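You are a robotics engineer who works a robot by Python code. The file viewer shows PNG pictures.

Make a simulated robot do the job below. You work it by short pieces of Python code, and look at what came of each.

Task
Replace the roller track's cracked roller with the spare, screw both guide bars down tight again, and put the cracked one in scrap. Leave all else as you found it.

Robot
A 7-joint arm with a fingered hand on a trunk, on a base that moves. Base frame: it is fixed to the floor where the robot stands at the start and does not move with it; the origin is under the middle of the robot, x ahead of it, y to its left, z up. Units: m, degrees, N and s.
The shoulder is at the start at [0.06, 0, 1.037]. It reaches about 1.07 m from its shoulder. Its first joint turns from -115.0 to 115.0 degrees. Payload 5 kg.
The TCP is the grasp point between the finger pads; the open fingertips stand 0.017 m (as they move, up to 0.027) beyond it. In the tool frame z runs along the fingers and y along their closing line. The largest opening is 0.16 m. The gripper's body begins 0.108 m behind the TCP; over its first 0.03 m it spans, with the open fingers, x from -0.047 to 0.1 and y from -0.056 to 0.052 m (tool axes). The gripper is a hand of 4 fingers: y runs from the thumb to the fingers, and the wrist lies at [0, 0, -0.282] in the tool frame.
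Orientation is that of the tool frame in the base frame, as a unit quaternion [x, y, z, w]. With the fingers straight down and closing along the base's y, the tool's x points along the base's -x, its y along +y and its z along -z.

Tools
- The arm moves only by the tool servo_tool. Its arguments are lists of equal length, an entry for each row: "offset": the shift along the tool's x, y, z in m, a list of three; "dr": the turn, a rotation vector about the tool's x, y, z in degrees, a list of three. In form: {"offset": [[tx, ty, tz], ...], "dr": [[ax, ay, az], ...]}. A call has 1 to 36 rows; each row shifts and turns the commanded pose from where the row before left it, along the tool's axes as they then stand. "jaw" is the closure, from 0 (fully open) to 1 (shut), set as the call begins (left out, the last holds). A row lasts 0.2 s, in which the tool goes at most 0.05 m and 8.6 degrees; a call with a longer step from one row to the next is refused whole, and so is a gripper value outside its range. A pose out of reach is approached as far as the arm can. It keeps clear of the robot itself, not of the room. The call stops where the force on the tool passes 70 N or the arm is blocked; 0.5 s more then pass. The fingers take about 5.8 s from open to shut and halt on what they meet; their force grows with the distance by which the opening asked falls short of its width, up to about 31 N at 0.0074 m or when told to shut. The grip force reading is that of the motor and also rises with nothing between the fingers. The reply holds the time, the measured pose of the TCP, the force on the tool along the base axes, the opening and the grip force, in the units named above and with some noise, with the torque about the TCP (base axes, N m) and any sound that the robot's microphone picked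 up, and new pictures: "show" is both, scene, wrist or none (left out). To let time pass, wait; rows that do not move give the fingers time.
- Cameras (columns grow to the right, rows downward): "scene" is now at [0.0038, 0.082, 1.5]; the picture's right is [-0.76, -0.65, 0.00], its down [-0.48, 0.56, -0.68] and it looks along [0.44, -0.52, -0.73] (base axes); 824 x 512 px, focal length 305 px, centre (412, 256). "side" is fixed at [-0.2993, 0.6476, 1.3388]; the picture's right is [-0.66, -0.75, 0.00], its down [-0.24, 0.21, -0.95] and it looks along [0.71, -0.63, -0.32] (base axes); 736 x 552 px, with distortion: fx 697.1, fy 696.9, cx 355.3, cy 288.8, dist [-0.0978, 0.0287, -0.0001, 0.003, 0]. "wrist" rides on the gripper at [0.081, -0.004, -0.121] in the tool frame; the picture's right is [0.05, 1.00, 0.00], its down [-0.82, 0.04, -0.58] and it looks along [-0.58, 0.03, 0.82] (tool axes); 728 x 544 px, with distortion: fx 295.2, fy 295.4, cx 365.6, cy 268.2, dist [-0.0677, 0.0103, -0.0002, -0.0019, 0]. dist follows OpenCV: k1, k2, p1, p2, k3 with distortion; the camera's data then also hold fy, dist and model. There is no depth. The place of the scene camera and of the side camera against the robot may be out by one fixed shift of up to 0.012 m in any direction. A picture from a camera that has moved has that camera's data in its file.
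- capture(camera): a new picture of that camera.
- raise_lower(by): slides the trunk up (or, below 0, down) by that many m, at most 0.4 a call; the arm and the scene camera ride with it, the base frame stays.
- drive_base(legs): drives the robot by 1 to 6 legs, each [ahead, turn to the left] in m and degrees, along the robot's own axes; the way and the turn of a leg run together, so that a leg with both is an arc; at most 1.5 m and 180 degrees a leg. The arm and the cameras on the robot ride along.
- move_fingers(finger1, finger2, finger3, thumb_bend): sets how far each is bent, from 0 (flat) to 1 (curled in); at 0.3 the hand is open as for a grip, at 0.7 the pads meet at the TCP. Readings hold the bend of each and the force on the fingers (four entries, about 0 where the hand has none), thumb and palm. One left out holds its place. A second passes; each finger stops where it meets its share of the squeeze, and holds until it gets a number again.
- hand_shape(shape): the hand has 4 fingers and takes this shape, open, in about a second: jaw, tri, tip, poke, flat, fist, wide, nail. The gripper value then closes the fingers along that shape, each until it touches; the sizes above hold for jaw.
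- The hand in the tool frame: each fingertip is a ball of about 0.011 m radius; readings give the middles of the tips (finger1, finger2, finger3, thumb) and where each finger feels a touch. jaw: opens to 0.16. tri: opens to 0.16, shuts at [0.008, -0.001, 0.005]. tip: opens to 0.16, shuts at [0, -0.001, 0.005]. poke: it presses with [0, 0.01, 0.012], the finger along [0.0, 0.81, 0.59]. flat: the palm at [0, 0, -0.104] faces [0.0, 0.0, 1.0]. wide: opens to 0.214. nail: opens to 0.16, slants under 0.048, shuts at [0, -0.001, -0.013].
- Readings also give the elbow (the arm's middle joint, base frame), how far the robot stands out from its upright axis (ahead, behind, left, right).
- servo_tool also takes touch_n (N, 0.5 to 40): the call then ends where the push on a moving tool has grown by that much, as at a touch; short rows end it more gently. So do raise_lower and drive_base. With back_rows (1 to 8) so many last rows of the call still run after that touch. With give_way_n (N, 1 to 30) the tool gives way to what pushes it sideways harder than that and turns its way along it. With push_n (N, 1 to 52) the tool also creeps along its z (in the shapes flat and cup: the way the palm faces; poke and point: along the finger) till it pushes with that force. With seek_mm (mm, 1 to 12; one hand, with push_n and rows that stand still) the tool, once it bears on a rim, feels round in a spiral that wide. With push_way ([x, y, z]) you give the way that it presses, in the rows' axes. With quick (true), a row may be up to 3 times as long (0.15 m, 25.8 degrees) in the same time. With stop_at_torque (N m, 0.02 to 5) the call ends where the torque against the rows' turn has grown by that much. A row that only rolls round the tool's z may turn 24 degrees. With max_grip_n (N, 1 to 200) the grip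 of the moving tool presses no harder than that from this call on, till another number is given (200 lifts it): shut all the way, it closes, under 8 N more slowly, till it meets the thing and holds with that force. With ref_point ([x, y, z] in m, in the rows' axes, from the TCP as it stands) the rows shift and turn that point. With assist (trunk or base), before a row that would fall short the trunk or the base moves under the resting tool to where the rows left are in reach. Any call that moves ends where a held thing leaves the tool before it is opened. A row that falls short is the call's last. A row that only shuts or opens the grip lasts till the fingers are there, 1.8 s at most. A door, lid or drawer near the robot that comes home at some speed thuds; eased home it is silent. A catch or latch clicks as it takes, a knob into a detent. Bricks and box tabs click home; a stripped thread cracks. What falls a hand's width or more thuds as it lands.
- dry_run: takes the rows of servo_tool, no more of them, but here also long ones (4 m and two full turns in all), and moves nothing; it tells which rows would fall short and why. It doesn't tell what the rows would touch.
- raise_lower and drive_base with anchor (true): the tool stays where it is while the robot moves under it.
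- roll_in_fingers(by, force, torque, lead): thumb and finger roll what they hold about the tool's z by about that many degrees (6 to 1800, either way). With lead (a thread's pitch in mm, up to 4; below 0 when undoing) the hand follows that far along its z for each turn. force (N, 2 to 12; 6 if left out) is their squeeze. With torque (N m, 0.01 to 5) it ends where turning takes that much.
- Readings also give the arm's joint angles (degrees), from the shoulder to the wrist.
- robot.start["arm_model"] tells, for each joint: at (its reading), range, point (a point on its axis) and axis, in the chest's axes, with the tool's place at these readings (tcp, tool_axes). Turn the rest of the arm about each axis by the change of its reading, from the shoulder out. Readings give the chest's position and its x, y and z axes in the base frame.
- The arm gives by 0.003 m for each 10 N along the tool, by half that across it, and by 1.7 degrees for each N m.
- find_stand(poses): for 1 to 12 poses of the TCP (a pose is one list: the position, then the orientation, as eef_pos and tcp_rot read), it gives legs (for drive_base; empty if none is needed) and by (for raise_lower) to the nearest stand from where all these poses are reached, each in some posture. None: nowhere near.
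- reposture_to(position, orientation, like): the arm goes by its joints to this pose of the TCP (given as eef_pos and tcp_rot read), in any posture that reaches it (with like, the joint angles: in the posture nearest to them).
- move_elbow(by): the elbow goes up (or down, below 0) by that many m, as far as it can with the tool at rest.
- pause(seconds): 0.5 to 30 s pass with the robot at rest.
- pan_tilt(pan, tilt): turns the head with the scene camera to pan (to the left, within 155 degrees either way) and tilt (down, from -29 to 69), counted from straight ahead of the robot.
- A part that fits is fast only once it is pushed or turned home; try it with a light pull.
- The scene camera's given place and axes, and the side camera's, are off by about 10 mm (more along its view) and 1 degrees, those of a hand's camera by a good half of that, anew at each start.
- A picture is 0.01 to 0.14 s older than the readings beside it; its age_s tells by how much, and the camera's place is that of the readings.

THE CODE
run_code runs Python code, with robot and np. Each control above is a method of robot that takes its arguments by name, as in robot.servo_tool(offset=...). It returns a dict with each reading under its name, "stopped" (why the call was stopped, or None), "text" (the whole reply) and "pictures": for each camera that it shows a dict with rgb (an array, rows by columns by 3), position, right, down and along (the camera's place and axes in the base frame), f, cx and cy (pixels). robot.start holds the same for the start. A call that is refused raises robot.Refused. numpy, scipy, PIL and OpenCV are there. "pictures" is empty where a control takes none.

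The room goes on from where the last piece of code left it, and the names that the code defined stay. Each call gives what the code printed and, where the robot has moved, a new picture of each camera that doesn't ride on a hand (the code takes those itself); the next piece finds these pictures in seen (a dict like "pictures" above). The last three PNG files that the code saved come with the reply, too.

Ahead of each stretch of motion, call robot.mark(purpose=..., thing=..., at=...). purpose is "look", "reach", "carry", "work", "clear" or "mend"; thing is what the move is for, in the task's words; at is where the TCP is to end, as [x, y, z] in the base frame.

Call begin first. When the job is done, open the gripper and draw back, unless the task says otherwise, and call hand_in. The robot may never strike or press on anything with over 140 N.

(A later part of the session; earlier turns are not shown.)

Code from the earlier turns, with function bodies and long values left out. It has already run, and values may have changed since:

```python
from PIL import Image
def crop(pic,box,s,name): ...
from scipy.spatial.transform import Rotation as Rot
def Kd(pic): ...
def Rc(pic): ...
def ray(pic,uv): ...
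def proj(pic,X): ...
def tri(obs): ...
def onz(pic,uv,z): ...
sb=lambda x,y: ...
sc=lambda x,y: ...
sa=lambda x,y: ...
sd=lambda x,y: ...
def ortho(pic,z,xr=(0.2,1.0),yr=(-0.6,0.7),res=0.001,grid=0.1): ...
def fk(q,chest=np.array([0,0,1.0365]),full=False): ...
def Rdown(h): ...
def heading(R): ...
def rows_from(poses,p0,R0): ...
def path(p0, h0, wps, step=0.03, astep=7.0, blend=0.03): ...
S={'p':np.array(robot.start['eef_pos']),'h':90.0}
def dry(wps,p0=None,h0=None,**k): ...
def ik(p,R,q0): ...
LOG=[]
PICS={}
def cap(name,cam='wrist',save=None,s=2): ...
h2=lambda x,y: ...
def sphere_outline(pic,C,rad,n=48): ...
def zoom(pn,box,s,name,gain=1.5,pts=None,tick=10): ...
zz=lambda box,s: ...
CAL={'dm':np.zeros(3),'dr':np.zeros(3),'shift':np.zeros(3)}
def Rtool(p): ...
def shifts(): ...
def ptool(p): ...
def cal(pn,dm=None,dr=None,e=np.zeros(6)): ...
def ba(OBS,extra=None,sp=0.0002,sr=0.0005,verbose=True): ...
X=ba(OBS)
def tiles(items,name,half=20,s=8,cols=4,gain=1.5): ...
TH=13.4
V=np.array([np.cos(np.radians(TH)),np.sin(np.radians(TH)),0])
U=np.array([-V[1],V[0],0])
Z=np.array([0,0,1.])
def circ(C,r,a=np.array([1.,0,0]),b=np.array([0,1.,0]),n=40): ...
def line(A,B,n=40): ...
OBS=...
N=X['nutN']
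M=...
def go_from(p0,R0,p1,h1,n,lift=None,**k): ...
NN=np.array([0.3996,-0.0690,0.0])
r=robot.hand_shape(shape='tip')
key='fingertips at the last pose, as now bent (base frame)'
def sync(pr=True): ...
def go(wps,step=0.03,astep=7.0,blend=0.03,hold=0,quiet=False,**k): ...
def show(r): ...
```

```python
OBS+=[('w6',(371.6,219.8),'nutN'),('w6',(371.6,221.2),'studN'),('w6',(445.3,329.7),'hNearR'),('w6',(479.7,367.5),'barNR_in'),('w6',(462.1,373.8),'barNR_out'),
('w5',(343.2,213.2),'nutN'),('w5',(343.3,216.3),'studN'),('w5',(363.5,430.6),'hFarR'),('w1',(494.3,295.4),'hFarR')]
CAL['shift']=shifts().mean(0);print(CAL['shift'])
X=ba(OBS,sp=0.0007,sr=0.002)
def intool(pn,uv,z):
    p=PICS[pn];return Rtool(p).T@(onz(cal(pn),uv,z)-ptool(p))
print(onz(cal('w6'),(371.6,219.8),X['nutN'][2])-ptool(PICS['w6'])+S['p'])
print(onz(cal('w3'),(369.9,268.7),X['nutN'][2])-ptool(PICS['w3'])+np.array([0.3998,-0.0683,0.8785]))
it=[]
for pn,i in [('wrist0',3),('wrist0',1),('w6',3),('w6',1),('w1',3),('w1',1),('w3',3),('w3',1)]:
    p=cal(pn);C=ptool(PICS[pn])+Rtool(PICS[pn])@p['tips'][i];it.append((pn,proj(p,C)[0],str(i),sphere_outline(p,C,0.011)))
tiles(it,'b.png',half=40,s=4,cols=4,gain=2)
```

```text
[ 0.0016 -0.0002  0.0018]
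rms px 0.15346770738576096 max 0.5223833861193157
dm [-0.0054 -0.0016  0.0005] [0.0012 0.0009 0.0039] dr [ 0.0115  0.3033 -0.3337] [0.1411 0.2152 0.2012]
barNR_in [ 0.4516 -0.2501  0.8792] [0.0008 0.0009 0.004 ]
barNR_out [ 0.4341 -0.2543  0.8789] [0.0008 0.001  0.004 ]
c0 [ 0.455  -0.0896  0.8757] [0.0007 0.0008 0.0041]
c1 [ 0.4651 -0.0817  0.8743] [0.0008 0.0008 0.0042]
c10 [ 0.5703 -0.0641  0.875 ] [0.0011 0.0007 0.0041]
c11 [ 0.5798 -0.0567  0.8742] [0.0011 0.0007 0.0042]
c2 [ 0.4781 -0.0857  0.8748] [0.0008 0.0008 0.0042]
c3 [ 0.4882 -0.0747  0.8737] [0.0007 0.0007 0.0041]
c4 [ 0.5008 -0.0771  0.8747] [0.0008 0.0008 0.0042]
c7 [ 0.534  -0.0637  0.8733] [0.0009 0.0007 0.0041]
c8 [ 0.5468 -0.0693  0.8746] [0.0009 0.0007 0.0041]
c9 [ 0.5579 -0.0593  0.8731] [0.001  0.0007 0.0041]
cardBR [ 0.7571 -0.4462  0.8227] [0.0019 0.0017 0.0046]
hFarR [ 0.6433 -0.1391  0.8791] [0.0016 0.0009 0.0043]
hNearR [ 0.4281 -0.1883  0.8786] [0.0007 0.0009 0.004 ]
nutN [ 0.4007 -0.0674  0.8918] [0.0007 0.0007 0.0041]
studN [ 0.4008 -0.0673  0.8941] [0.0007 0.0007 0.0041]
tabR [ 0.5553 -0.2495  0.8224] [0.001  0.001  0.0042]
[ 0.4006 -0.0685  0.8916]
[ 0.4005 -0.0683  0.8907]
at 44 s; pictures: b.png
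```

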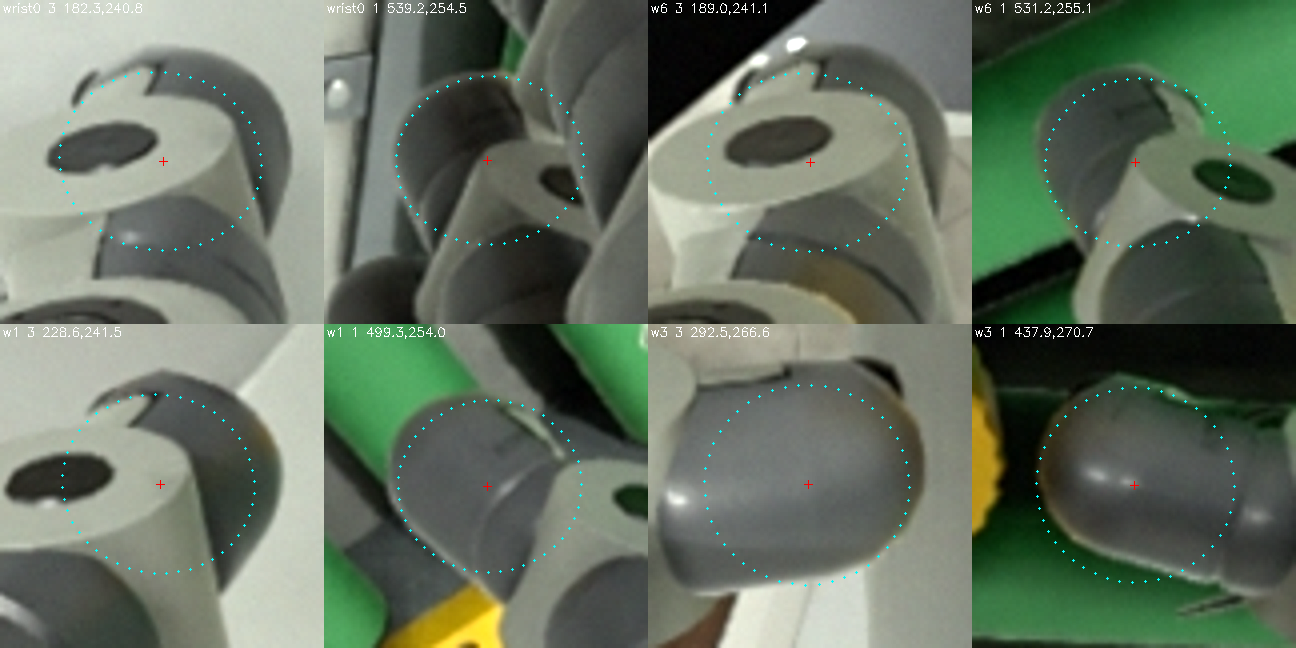

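```python
NN=np.array([0.4004,-0.0685,0.0])
robot.mark(purpose='reach',thing='thumb nut of the near guide bar',at=(NN+0.892*Z).tolist())
r=go([(NN+0.892*Z,TH-35)],step=0.003,jaw=0.72,hold=4)
cap('w7')
def still(n=1,**k):
    r=robot.servo_tool(offset=[[0,0,0]]*n,dr=[[0,0,0]]*n,**k);LOG.append(r);sync(False);show(r);return r
zoom('w7',(250,160,490,320),5,'a.png')
p=cal('w7');print(proj(p,[ptool(PICS['w7'])+Rtool(PICS['w7'])@np.array([0,0,z]) for z in(0,0.005)]))
```

```text
t 47.5   eef [0.4017, -0.0691, 0.8952] cmd [ 0.4008 -0.0689  0.8929] h -21.3 F [0.85, 2.3, 6.8] M [-0.08, -0.19, 0.06] gap 0.0448 gf 0.0
    ff [0.0, 6.9, 0.1, 0.0, 0.0, 0.0] tips [-0.0003, 0.0323, 0.0061] [0.0002, -0.0345, 0.0047] q [45.6, -0.5, 33.9, 134.9, -13.5, 52.4, -4.3] z [ 0.0111 -0.0021]
    extra {'touch': [None, [-0.0048, 0.0301, 0.0183], None, None]}
[[368.3234 253.7273]
 [368.2491 248.3499]]
at 48 s; pictures: scene, side, a.png
```

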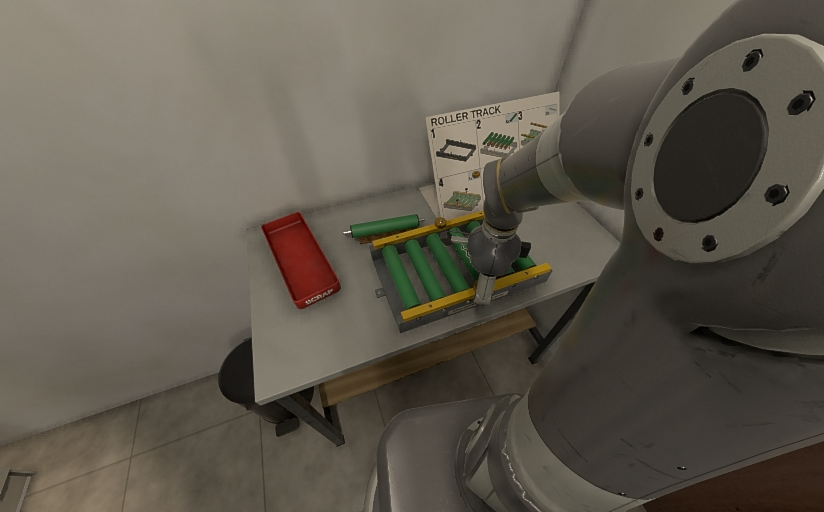

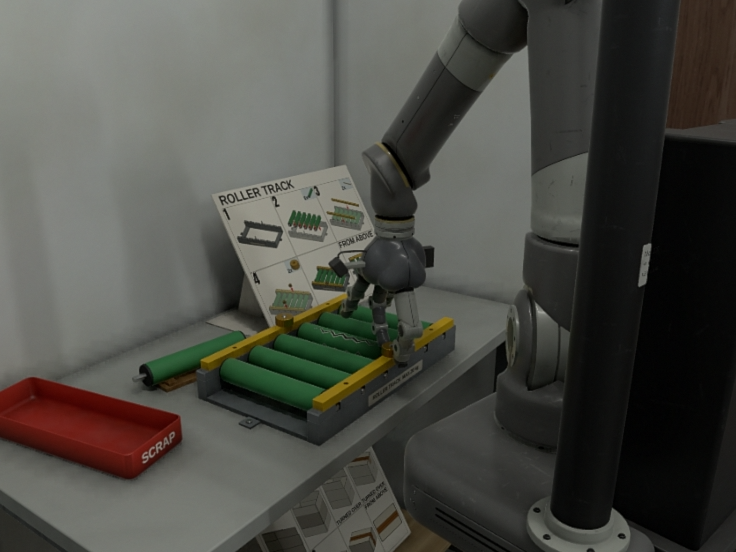

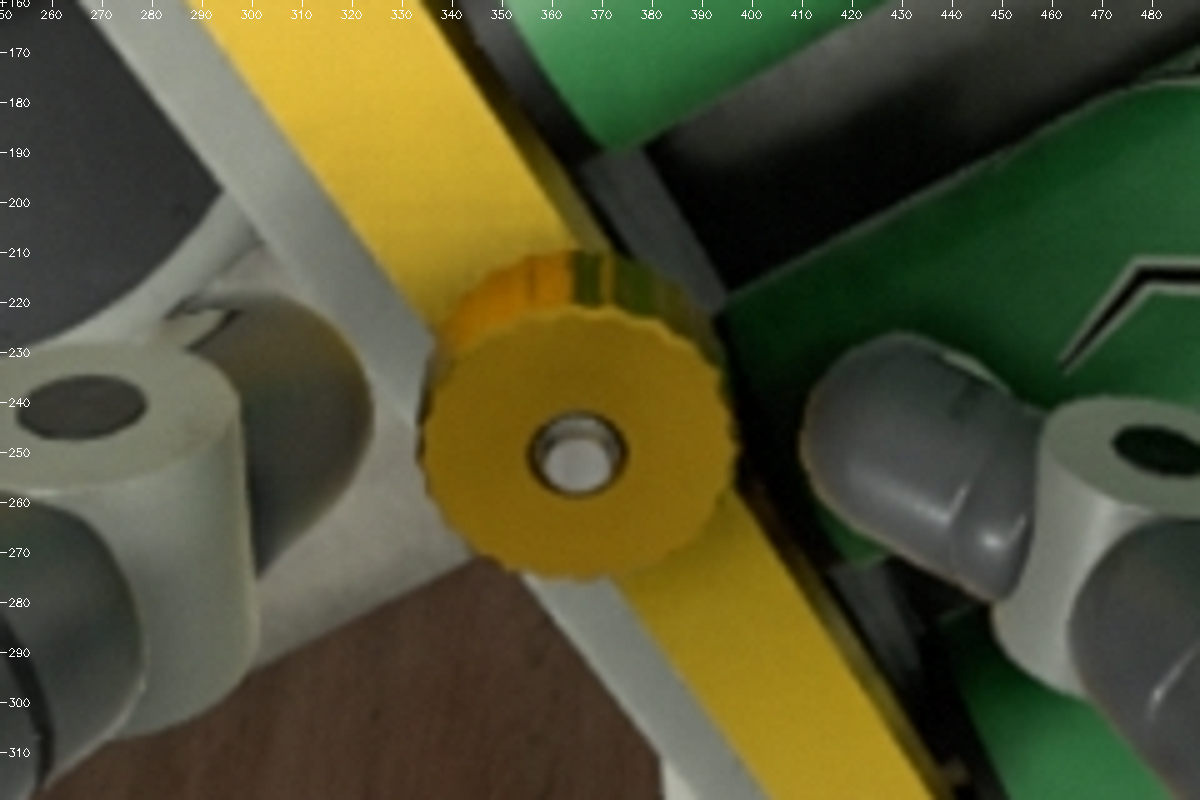

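```python
NN=np.array([0.4006,-0.0679,0.0])
robot.mark(purpose='work',thing='thumb nut of the near guide bar',at=(NN+0.8965*Z).tolist())
r=go([(NN+0.8965*Z,TH-35)],jaw=0.76)
r=still(1,jaw=1.0)
cap('w8')
for k in range(3):
    r=go([(NN+0.8965*Z,S['h']+8)],astep=8,hold=0)
cap('w9')
a=zoom('w8',(270,190,470,310),5,None);b=zoom('w9',(270,190,470,310),5,None);Image.fromarray(np.vstack([a,b])).save('a.png')
```

```text
t 48.2   eef [0.402, -0.068, 0.8961] cmd [ 0.4012 -0.0675  0.8963] h -21.4 F [2.0, -0.4, -1.9] M [-0.01, -0.02, -0.02] gap 0.0347 gf 0.1
    ff [0.1, 13.5, 0.1, 0.0, 12.2, 0.0] tips [-0.0001, 0.0227, 0.0038] [-0.0002, -0.0256, 0.0025] q [45.5, -0.5, 33.9, 134.7, -13.6, 53.1, -4.4] z [0.0017 0.0011]
    extra {'touch': [None, [0.0003, 0.0147, 0.0035], None, [0.0, -0.0171, 0.0019]]}
t 49.3   eef [0.4017, -0.0681, 0.8966] cmd [ 0.4004 -0.0674  0.8963] h -21.6 F [0.49, -0.2, -0.1] M [0.02, -0.03, -0.01] gap 0.0278 gf 31.1
    ff [0.1, 27.6, 0.0, 0.1, 27.5, 0.1] tips [-0.0001, 0.0226, 0.0049] [-0.0001, -0.0257, 0.003] q [45.5, -0.6, 33.9, 134.7, -13.6, 53.2, -4.3] z [0.0044 0.0006]
    extra {'touch': [None, [-0.0003, 0.0154, 0.0044], None, [0.0004, -0.0155, 0.0032]]}
t 50.8   eef [0.401, -0.0674, 0.8974] cmd [ 0.4006 -0.0679  0.8964] h -13.5 F [0.1, 0.0, 1.0] M [-0.04, -0.1, -0.01] gap 0.0276 gf 30.9
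    ff [0.0, 28.0, 0.0, 0.0, 28.3, 0.0] tips [-0.0001, 0.0226, 0.0049] [-0.0003, -0.0247, 0.0027] q [45.1, -0.6, 33.7, 134.6, -13.7, 53.3, -12.1] z [ 0.0028 -0.0003]
    extra {'touch': [None, [-0.0001, 0.0147, 0.0043], None, [0.0009, -0.0163, 0.0023]]}
t 51.7   eef [0.4011, -0.0673, 0.8975] cmd [ 0.4008 -0.0685  0.8964] h -5.5 F [-0.9, -0.5, -0.6] M [-0.05, -0.14, -0.04] gap 0.0276 gf 30.5
    ff [0.0, 28.2, 0.0, 0.1, 28.3, 0.0] tips [-0.0001, 0.0226, 0.0049] [0.0011, -0.0261, 0.0026] q [44.8, -0.6, 33.3, 134.6, -13.8, 53.3, -20.1] z [ 0.0027 -0.003 ]
    extra {'touch': [None, [-0.0004, 0.0149, 0.0054], None, [0.0004, -0.0159, 0.0029]]}
t 52.6   eef [0.4012, -0.0671, 0.8974] cmd [ 0.4007 -0.0681  0.8966] h 2.3 F [-0.1, -2.0, -0.2] M [0.04, -0.1, -0.02] gap 0.0276 gf 30.9
    ff [0.0, 28.3, 0.0, 0.1, 28.6, 0.0] tips [-0.0001, 0.0226, 0.0049] [0.0011, -0.0261, 0.0026] q [44.4, -0.5, 33.1, 134.5, -13.8, 53.4, -28.0] z [0.0028 0.0001]
    extra {'touch': [None, [-0.0002, 0.0151, 0.0046], None, [0.0, -0.0158, 0.0032]]}
at 53 s; pictures: scene, side, a.png
```

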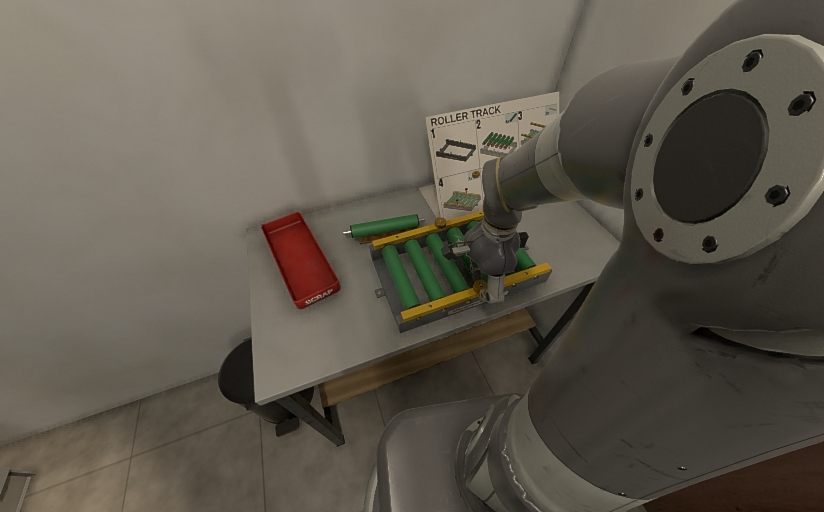

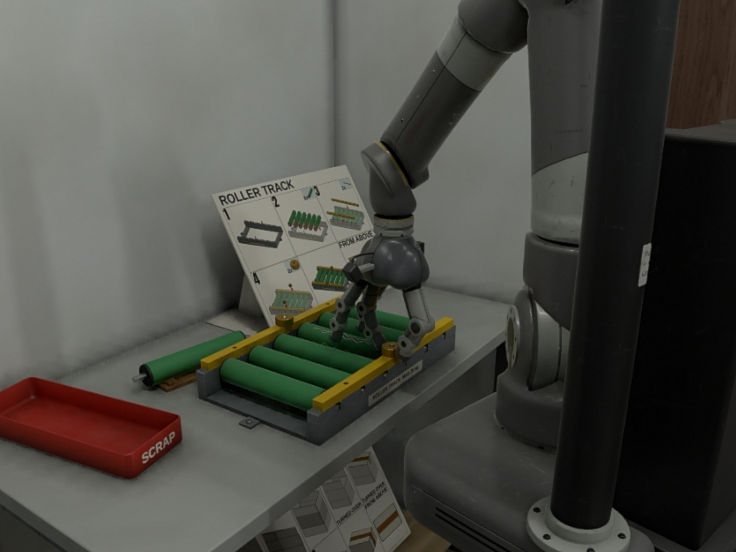

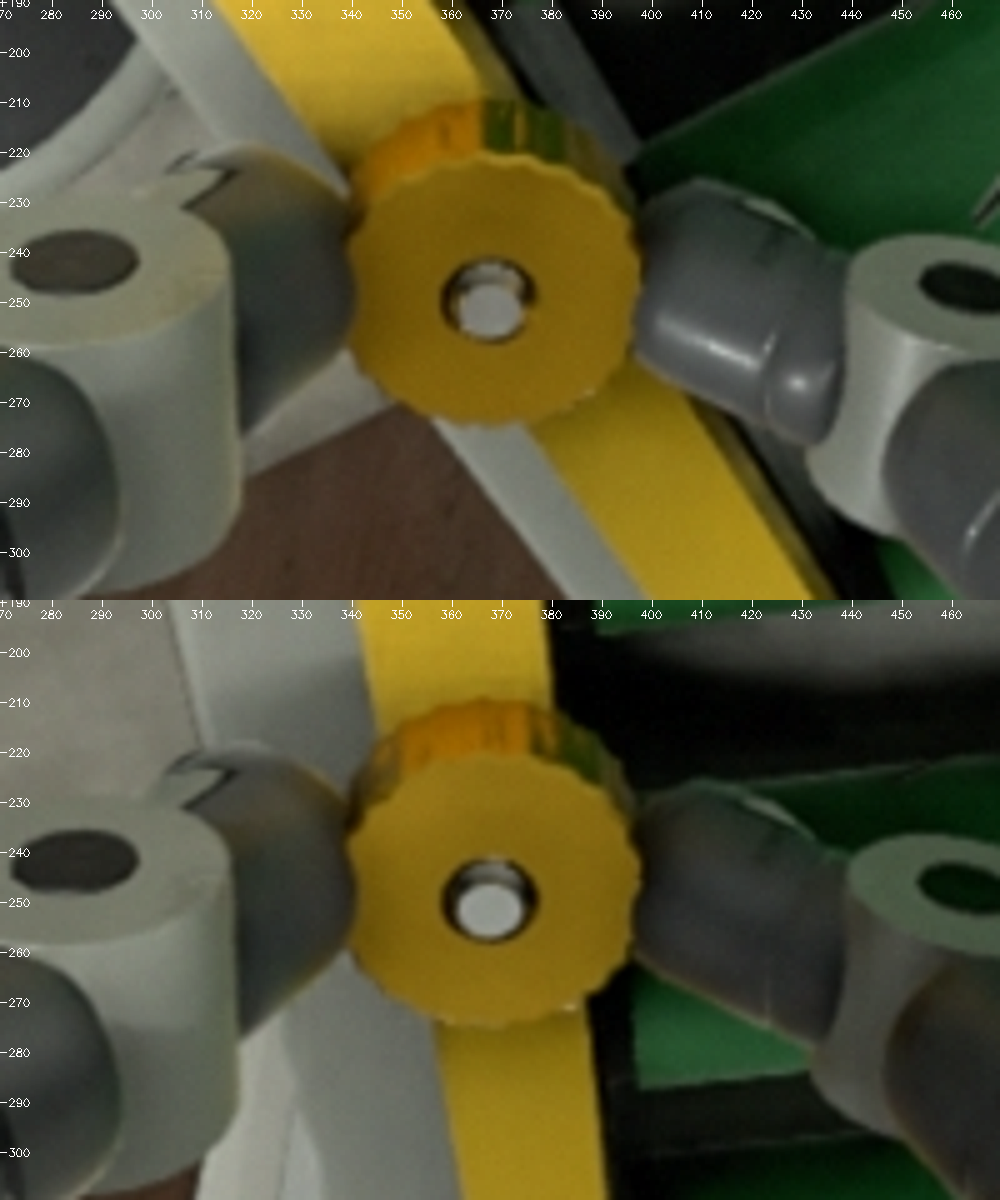

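```python
print(LOG[-1]['fingertips'],LOG[-5]['fingertips'])
def roll_rows(dh,dz=0.0,pre=None,rate=23.5):
    n=1
    while True:
        v=np.array([min(1,(i+1)/2,(n-i)/2) for i in range(n)])
        if v.sum()*rate>=abs(dh):break
        n+=1
    f=v/v.sum()
    off=[[0,0,-dz*a] for a in f];dr=[[0,0,-dh*a] for a in f]
    if pre is not None: off=[list(map(float,o)) for o in pre]+off;dr=[[0,0,0]]*len(pre)+dr
    return off,dr
def roll(dh,dz=0.0,pre=None,rate=23.5,hold=0,quiet=False,**k):
    off,dr=roll_rows(dh,dz,pre,rate);off+=[[0,0,0]]*hold;dr+=[[0,0,0]]*hold
    q0=LOG[-1]['joint angles'][6];h0=S['h']
    r=robot.servo_tool(offset=off,dr=dr,**k);LOG.append(r);S['h']=h0-(r['joint angles'][6]-q0);sync(False)
    if not quiet:show(r)
    return r
o,d=roll_rows(-175,0.0,pre=[[0,0,0],[0,0,-0.005]]);o2,d2=roll_rows(300,0.001)
print(robot.dry_run(offset=o+o2,dr=d+d2)['text'])
r=roll(-175,0.0,pre=[[0,0,0],[0,0,-0.0055]],jaw=0.71)
cap('w10');zoom('w10',(250,160,490,320),5,'a.png')
```

```text
[[0.0302, 0.095, 0.004], [-0.0001, 0.0226, 0.0049], [-0.0302, 0.095, 0.0047], [0.0011, -0.0261, 0.0026]] [[0.0293, 0.1188, -0.0101], [-0.0001, 0.0227, 0.0038], [-0.0304, 0.1188, -0.0094], [-0.0002, -0.0256, 0.0025]]
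every row is in reach
fingertips at the last pose, as now bent (base frame): [[0.319, -0.01, 0.899], [0.387, -0.05, 0.898], [0.367, 0.026, 0.898], [0.417, -0.088, 0.9]]
t 56.7   eef [0.4, -0.067, 0.9027] cmd [ 0.4012 -0.0675  0.902 ] h -172.5 F [0.5, 0.2, -0.3] M [0.06, 0.05, 0.01] gap 0.047 gf 0.0
    ff [0.0, 0.1, 0.1, 0.0, 0.1, 0.1] tips [0.0001, 0.034, 0.0057] [0.0003, -0.0355, 0.0038] q [42.5, -1.1, 30.9, 134.1, -13.8, 54.9, 146.0] z [-0.0028 -0.0002]
at 57 s; pictures: scene, side, a.png
```

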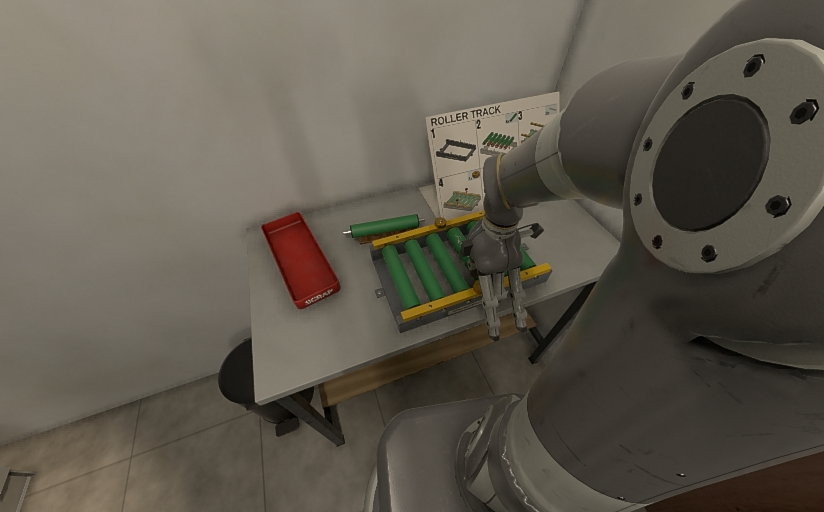

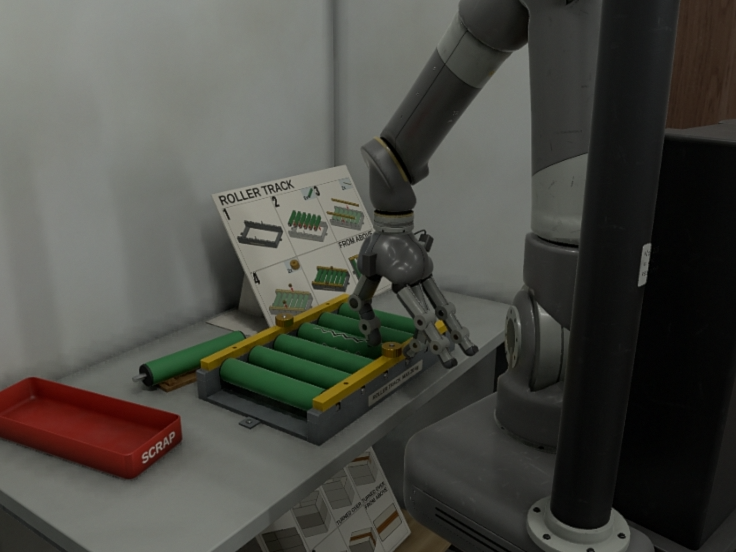

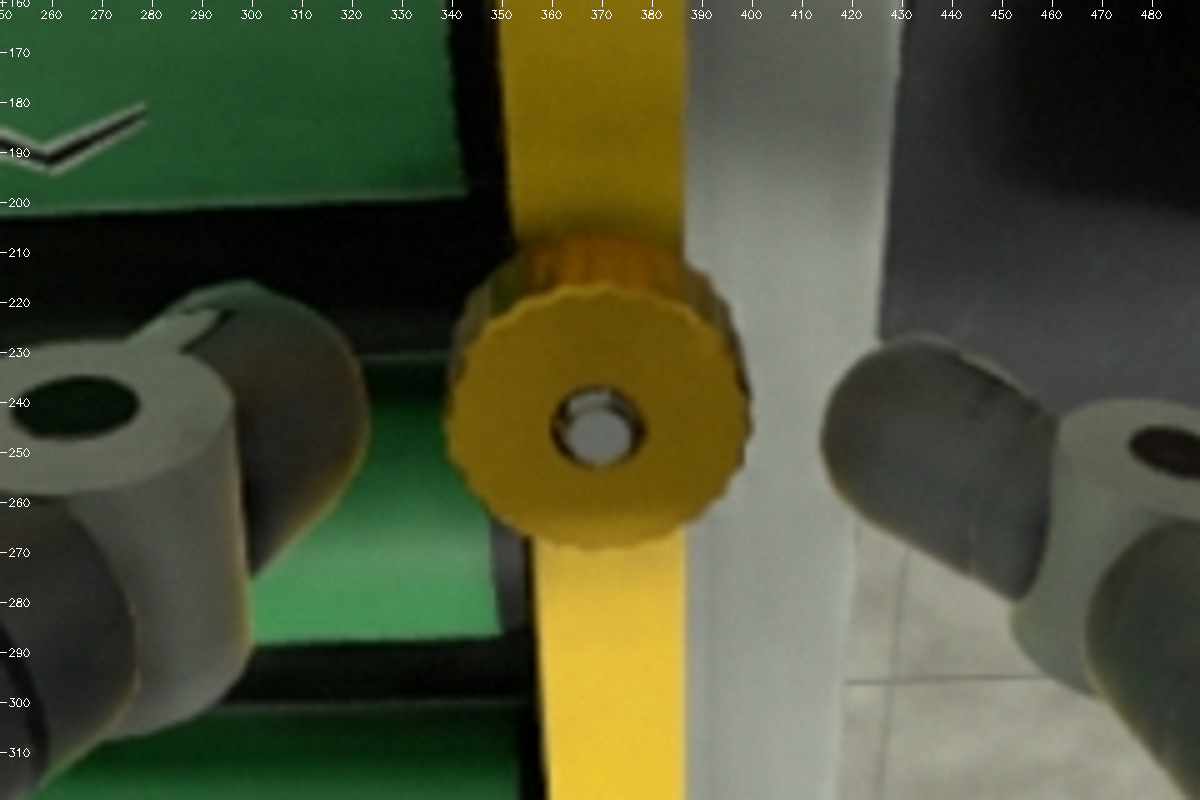

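```python
OBS+=[('w10',(369.5,246.9),'studN'),('w9',(367.7,251.7),'studN')]
robot.mark(purpose='work',thing='thumb nut of the near guide bar',at=(NN+0.902*Z).tolist())
r=roll(305,0.0012,pre=[[0,0,0.0007],[0,0,0],[0,0,0]],jaw=0.78,hold=0)
cap('w11')
a=zoom('w10',(300,190,440,290),7,None);b=zoom('w11',(300,190,440,290),7,None);Image.fromarray(np.vstack([a,b])).save('a.png');print(r['fingertips'])
```

```text
t 61.2   eef [0.3999, -0.0674, 0.9028] cmd [ 0.4005 -0.0679  0.9032] h 132.6 F [-0.1, 0.1, -1.4] M [-0.02, -0.02, 0.01] gap 0.0356 gf 0.1
    ff [0.0, 0.0, 0.0, 0.1, 0.0, 0.1] tips [-0.0007, 0.0278, 0.0073] [0.0001, -0.0299, 0.0045] q [30.5, -1.2, 18.9, 134.3, -13.9, 54.5, -158.8] z [0.0019 0.0007]
[[0.0298, 0.1254, -0.0154], [-0.0007, 0.0278, 0.0073], [-0.0303, 0.1236, -0.014], [0.0001, -0.0299, 0.0045]]
at 61 s; pictures: scene, side, a.png
```

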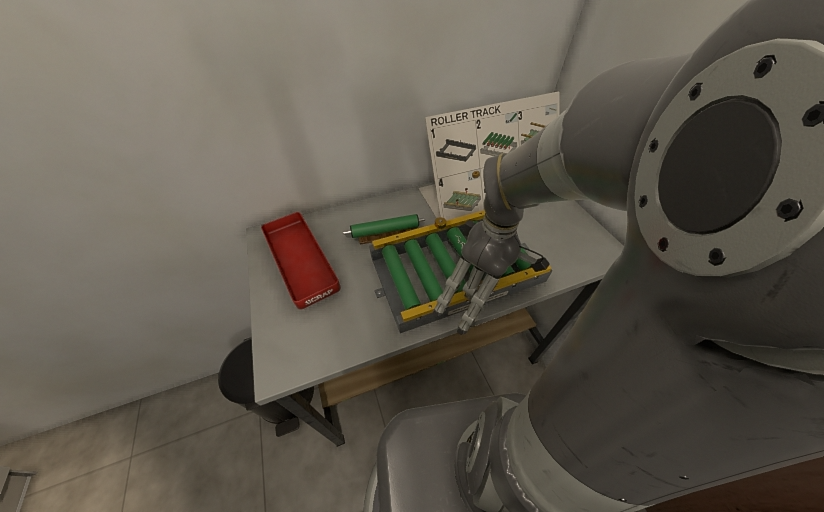

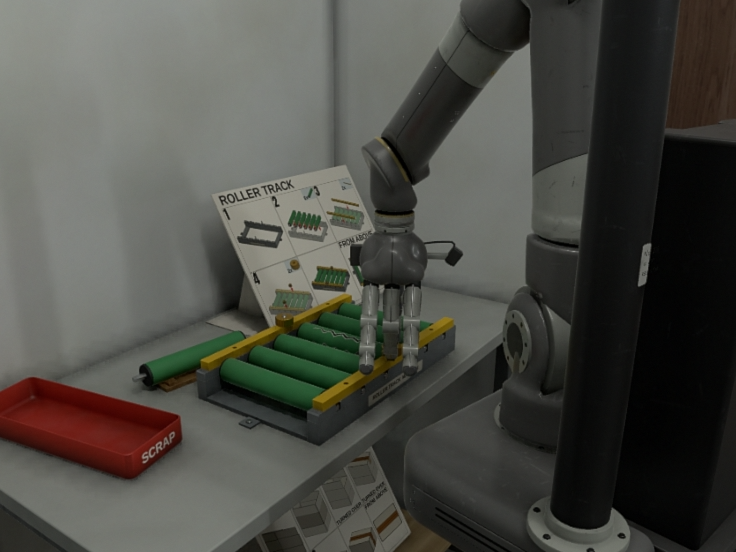

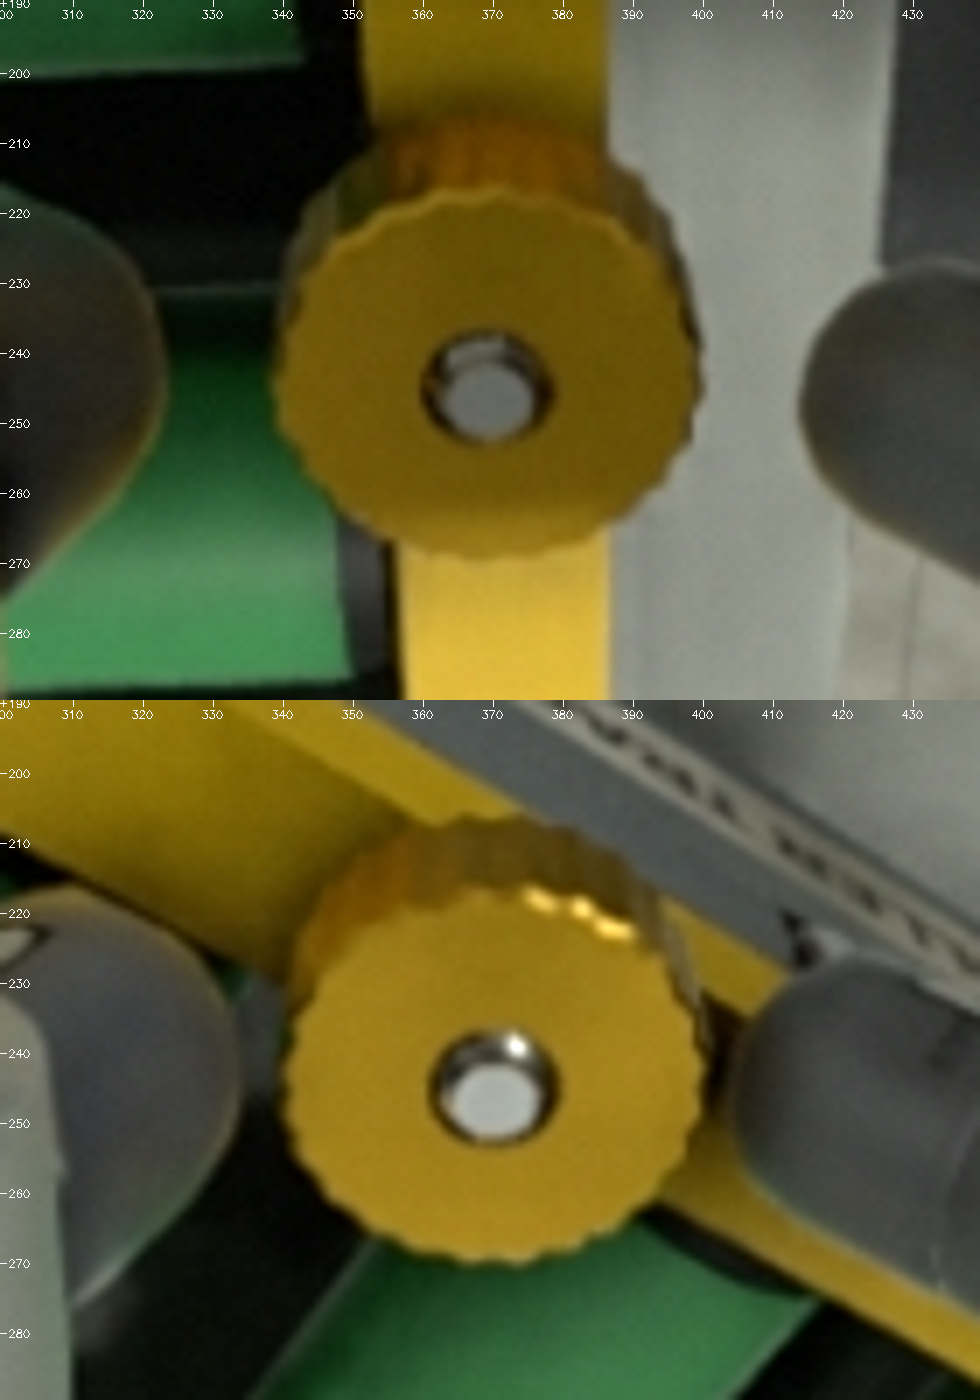

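```python
robot.mark(purpose='mend',thing='thumb nut of the near guide bar',at=(NN+0.901*Z).tolist())
r=roll(-315,-0.0015,jaw=0.75)
robot.mark(purpose='work',thing='thumb nut of the near guide bar',at=(NN+0.902*Z).tolist())
r=still(1,jaw=0.86,max_grip_n=12)
print(r['fingertips']);cap('w12')
if r['finger forces'][1]>4 and r['finger forces'][4]>4:
    r=roll(315,0.0015)
    cap('w13')
    a=zoom('w12',(300,190,440,290),7,None);b=zoom('w13',(300,190,440,290),7,None);Image.fromarray(np.vstack([a,b])).save('a.png');print(r['fingertips'])
```

```text
t 64.7   eef [0.4003, -0.0672, 0.9019] cmd [ 0.4007 -0.0676  0.901 ] h 176.8 F [-0.3, 0.8, 0.5] M [-0.03, 0.0, 0.01] gap 0.0395 gf 0.1
    ff [0.0, 0.1, 0.1, 0.1, 0.1, 0.0] tips [0.0004, 0.03, 0.0058] [0.0005, -0.0332, 0.0043] q [28.4, -0.8, 16.9, 134.1, -14.1, 54.6, 157.0] z [-0.0014  0.0015]
t 66.0   eef [0.3999, -0.0672, 0.9014] cmd [ 0.4007 -0.0679  0.9011] h 177.1 F [-0.55, -0.11, 0.09] M [0.0, 0.02, 0.01] gap 0.0287 gf 12.0
    ff [0.0, 10.0, 0.0, 0.1, 8.8, 0.0] tips [0.0001, 0.0242, 0.0059] [-0.0005, -0.0254, 0.0031] q [28.5, -0.7, 16.9, 134.2, -14.1, 54.5, 156.7] z [-0.0028  0.0029]
    extra {'touch': [None, [-0.0011, 0.0168, 0.0059], None, [0.0008, -0.0141, 0.0039]]}
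[[0.0297, 0.112, -0.0051], [0.0001, 0.0242, 0.0059], [-0.0299, 0.1099, -0.0027], [-0.0005, -0.0254, 0.0031]]
t 69.6   eef [0.4003, -0.0669, 0.9024] cmd [ 0.4006 -0.0676  0.9031] h 132.5 F [-1.8, -0.8, -0.6] M [0.0, 0.01, -0.02] gap 0.0289 gf 11.4
    ff [0.0, 11.0, 0.1, 0.1, 9.6, 0.0] tips [0.0006, 0.0228, 0.0062] [-0.0005, -0.0254, 0.0031] q [20.3, -1.0, 8.7, 134.2, -14.3, 54.9, -158.7] z [-0.0033  0.003 ]
    extra {'touch': [None, [-0.0001, 0.0154, 0.0058], None, [0.0006, -0.0153, 0.0038]]}
[[0.0295, 0.0939, 0.0044], [0.0006, 0.0228, 0.0062], [-0.0298, 0.0954, 0.0056], [-0.0005, -0.0254, 0.0031]]
at 70 s; pictures: scene, side, a.png
```

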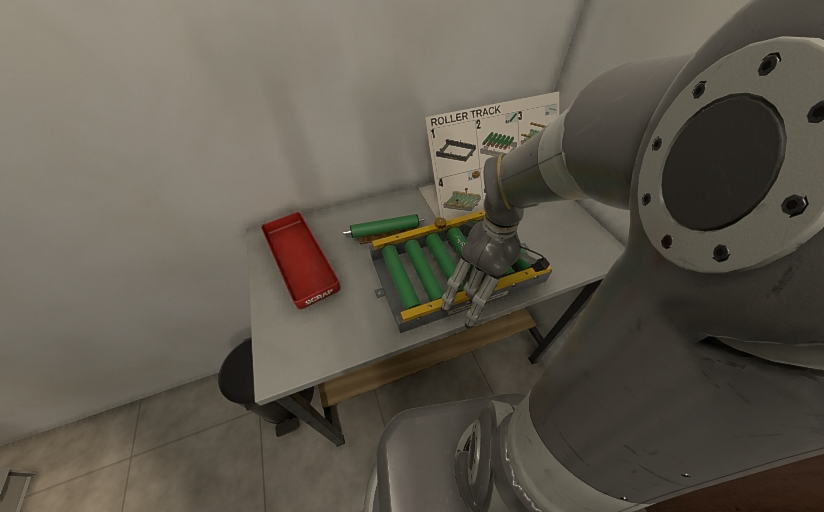

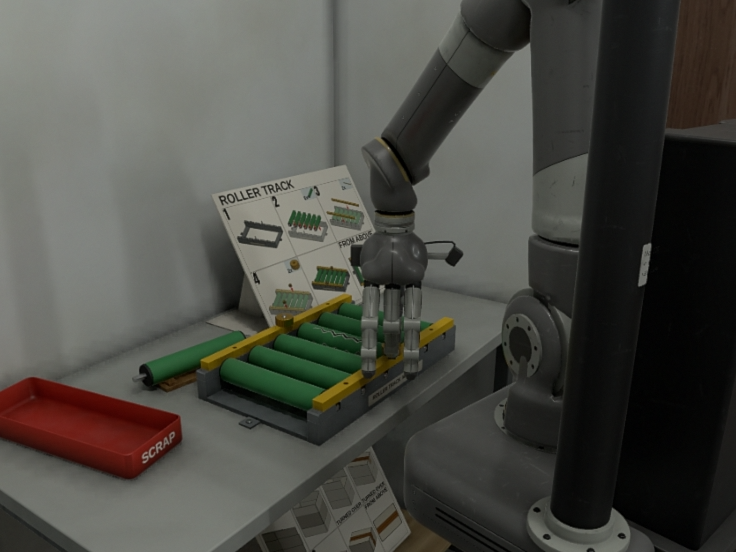

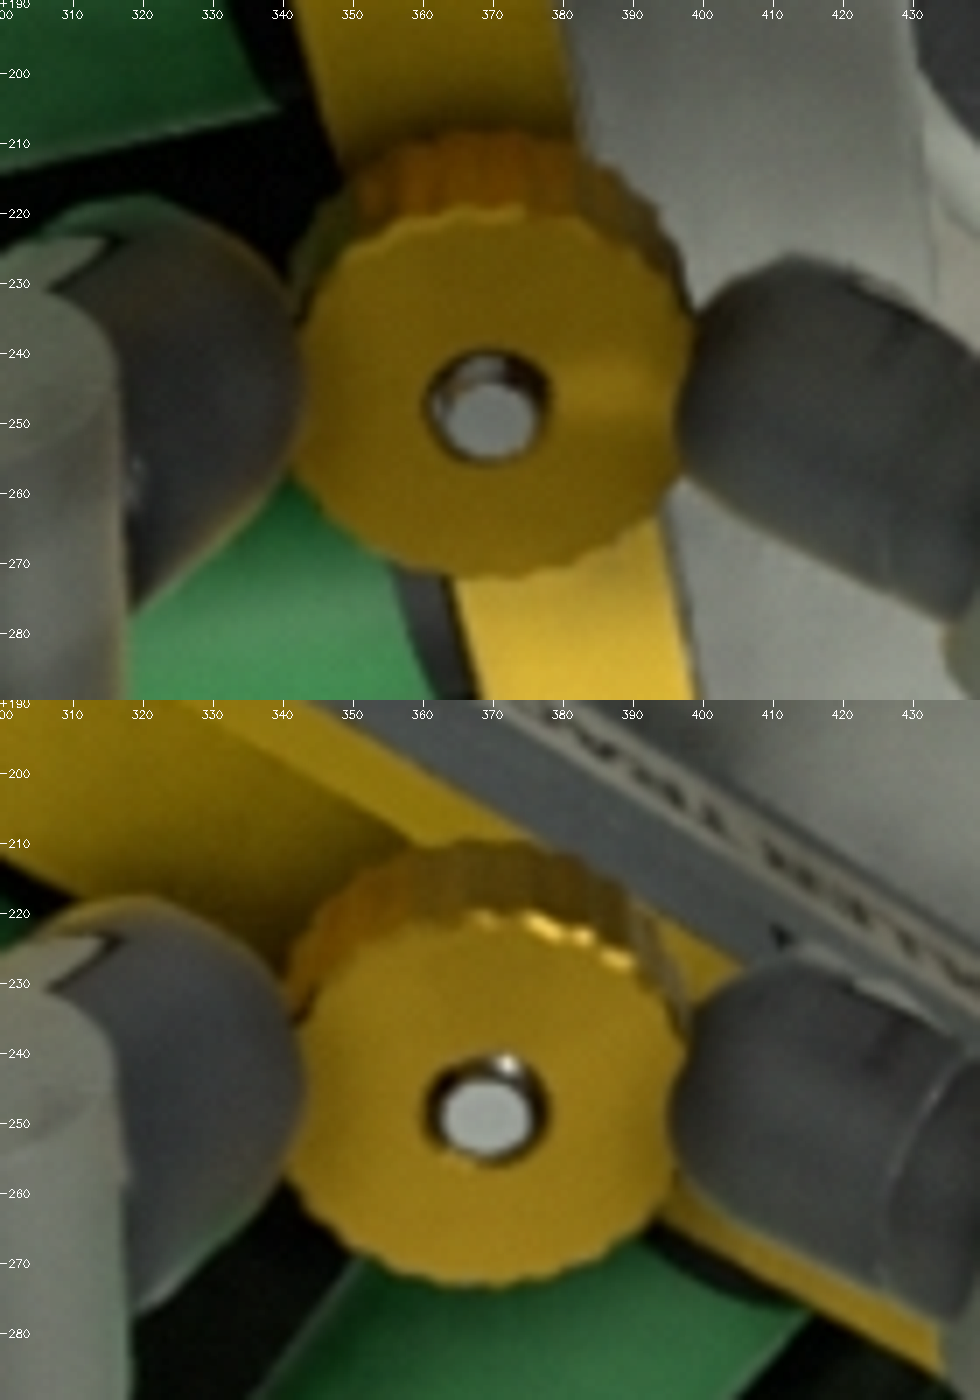

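```python
def corr(target):
    return (S['R'].T@(np.array(target)-S['p'])).tolist()
def brief(r,tag=''):
    print(tag,'t',r['t'],r['stopped'] or '','eef',r['eef_pos'],'F',r.get('mean force',r['wrist_force']),'M',r['moment'],'gap',r['finger_gap'],'ff',r['finger forces'][:5],'j7',r['joint angles'][6],{k:r[k] for k in r if 'sound' in k or 'heard' in k})
rise={'N':0.0014}
def undo(C,tag,span,name,pull=0.001):
    z=max(0.9011,0.8965+rise[tag]+0.0005)
    r=roll(-span,0,pre=[[0,0,0],corr(C+z*Z)],jaw=0.74,quiet=True)
    assert not r['stopped'],r['text']
    dz=span/360*0.00125
    r=roll(span,dz+pull,pre=[[0,0,0]],jaw=0.86,max_grip_n=14,quiet=True);brief(r,name)
    assert not r['stopped'],r['text']
    rise[tag]+=dz;cap(name);return r
def strip(names,box=(320,200,420,300),s=5,fn='a.png',cols=3):
    ims=[zoom(n,box,s,None) for n in names]
    while len(ims)%cols and len(ims)>cols: ims.append(np.zeros_like(ims[0]))
    Image.fromarray(np.vstack([np.hstack(ims[i:i+cols]) for i in range(0,len(ims),cols)])).save(fn)
robot.mark(purpose='work',thing='thumb nut of the near guide bar',at=(NN+0.905*Z).tolist())
for k in range(3): r=undo(NN,'N',315,'n%d'%k,pull=0.0004*(k+1))
strip(['n0','n1','n2'])
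```

```text
Traceback (most recent call last):
  File "code23", line 20, in <module>
    for k in range(3): r=undo(NN,'N',315,'n%d'%k,pull=0.0004*(k+1))
                         ~~~~^^^^^^^^^^^^^^^^^^^^^^^^^^^^^^^^^^^^^^
  File "code23", line 10, in undo
    assert not r['stopped'],r['text']
           ^^^^^^^^^^^^^^^^
AssertionError: t: 73.7
eef_pos: [0.3975, -0.0658, 0.9009]
tcp_rot: [0.964, 0.266, -0.004, 0.005]
wrist_force: [-16.8, -15.5, 7.4]
moment: [0.78, 0.53, 22.76]
finger_gap: 0.0656
grasp_force: 12.4
shape: tip
bend: [0.12, 0.51, 0.12, 0.56]
finger forces: [0.0, 220.2, 0.0, 0.0, 239.6, 0.0]
fingertips: [[0.0306, 0.1117, -0.0042], [0.0001, 0.0487, 0.0082], [-0.0299, 0.1131, -0.0059], [0.0008, -0.0397, 0.0046]]
touch: [-, [-0.006, 0.0499, 0.0202], -, [0.0068, -0.0455, 0.0185]]
joint angles: [18.4, -0.6, 7.9, 134.3, -15.6, 54.4, 35.2]
elbow: [0.0994, -0.0051, 1.4263]
joints allow a turn about the tool's z of: [130.0, -200.0]
trunk travel left (down, up): [-0.646, 0.344]
robot x, y, heading: [0.0034, 0.0022, 0.4]
stands out: [0.498, 0.302, 0.345, 0.345]
chest position: [-0.0005, -0.001, 1.0364]
chest axes: [[1.0, 0.0053, 0.0015], [-0.0053, 1.0, 0.0012], [-0.0015, -0.0012, 1.0]]
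head pan, tilt: [-8.0, 50.0]
stops so far: 1
stopped in row 14: the arm was blocked; the commanded pose is now the measured one
at 74 s; pictures: scene, side
```

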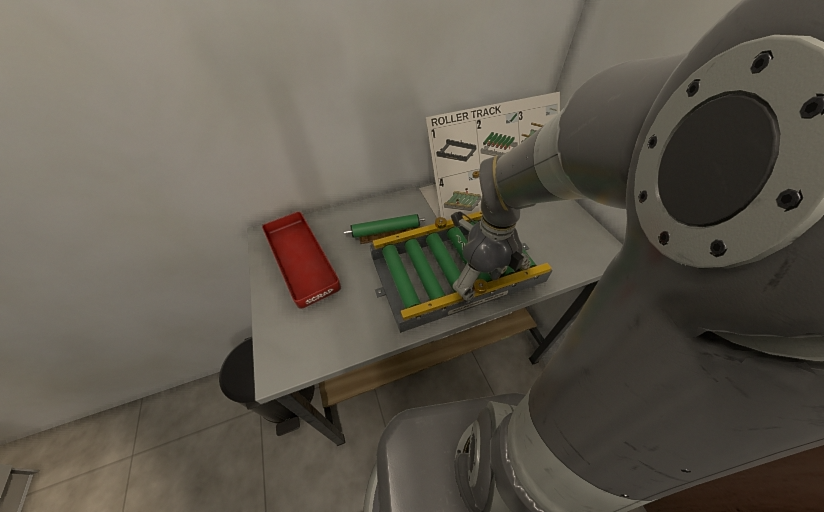

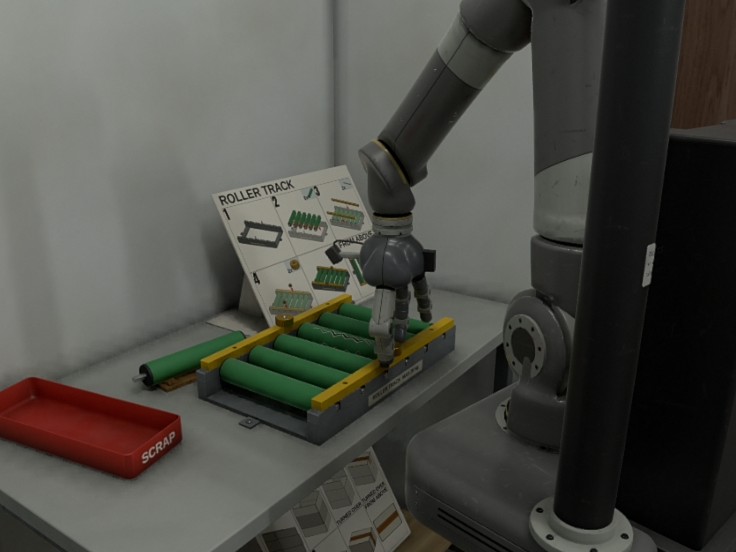

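```python
robot.mark(purpose='mend',thing='near guide bar',at=(NN+0.912*Z).tolist())
r=robot.servo_tool(offset=[[0,0,0],[0,0,-0.002],[0,0,-0.005],[0,0,-0.004]],dr=[[0,0,-4],[0,0,-5],[0,0,-3],[0,0,0]]);LOG.append(r);sync();show(r);print(r['text'])
cap('m1',save='a.png')
N=X['nutN']
M=np.vstack([circ(N,0.016),circ(X['studN'],0.003)]+[line(N-0.0135*Z+s*0.009*V-0.19*U-h*Z,N-0.0135*Z+s*0.009*V+0.19*U-h*Z,120) for s in(-1,1) for h in (0,)])
zoom('m1',(0,0,728,544),2,'a.png',pts=proj(cal('m1'),M))
```

```text
cmd [ 0.3999 -0.0653  0.9112] -47.09 [-0.0061 -0.0107 -0.9999]
t 75.0 STOP: stopped in row 4: the held thing left the tool; the commanded pose is now the measured one eef [0.4001, -0.0655, 0.9113] cmd [ 0.3999 -0.0653  0.9112] h -47.1 F [-0.5, -0.2, -0.1] M [0.01, 0.0, 0.03] gap 0.0412 gf 0.1
    ff [0.1, 0.1, 0.0, 0.0, 0.1, 0.0] tips [0.0003, 0.0325, 0.0065] [-0.0004, -0.0335, 0.0035] q [18.4, -1.8, 7.6, 133.4, -15.7, 56.8, 21.8] z [-0.0064 -0.0111]
    extra {'stops so far': 1, 'stopped in row 4': 'the held thing left the tool; the commanded pose is now the measured one'}
t: 75.0
eef_pos: [0.4001, -0.0655, 0.9113]
tcp_rot: [0.931, 0.366, -0.005, 0.004]
wrist_force: [-0.5, -0.2, -0.1]
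moment: [0.01, 0.0, 0.03]
finger_gap: 0.0412
grasp_force: 0.1
shape: tip
bend: [0.03, 0.59, 0.05, 0.6]
finger forces: [0.1, 0.1, 0.0, 0.0, 0.1, 0.0]
fingertips: [[0.0312, 0.1238, -0.0143], [0.0003, 0.0325, 0.0065], [-0.03, 0.122, -0.0116], [-0.0004, -0.0335, 0.0035]]
joint angles: [18.4, -1.8, 7.6, 133.4, -15.7, 56.8, 21.8]
elbow: [0.0891, -0.0041, 1.4247]
joints allow a turn about the tool's z of: [150.0, -190.0]
trunk travel left (down, up): [-0.646, 0.344]
robot x, y, heading: [0.0034, 0.0022, 0.4]
stands out: [0.523, 0.302, 0.345, 0.345]
chest position: [0.0005, 0.0002, 1.0367]
chest axes: [[1.0, 0.0049, -0.0002], [-0.0049, 1.0, 0.0001], [0.0002, -0.0001, 1.0]]
head pan, tilt: [-8.0, 50.0]
stops so far: 1
stopped in row 4: the held thing left the tool; the commanded pose is now the measured one
at 75 s; pictures: scene, side, a.png
```

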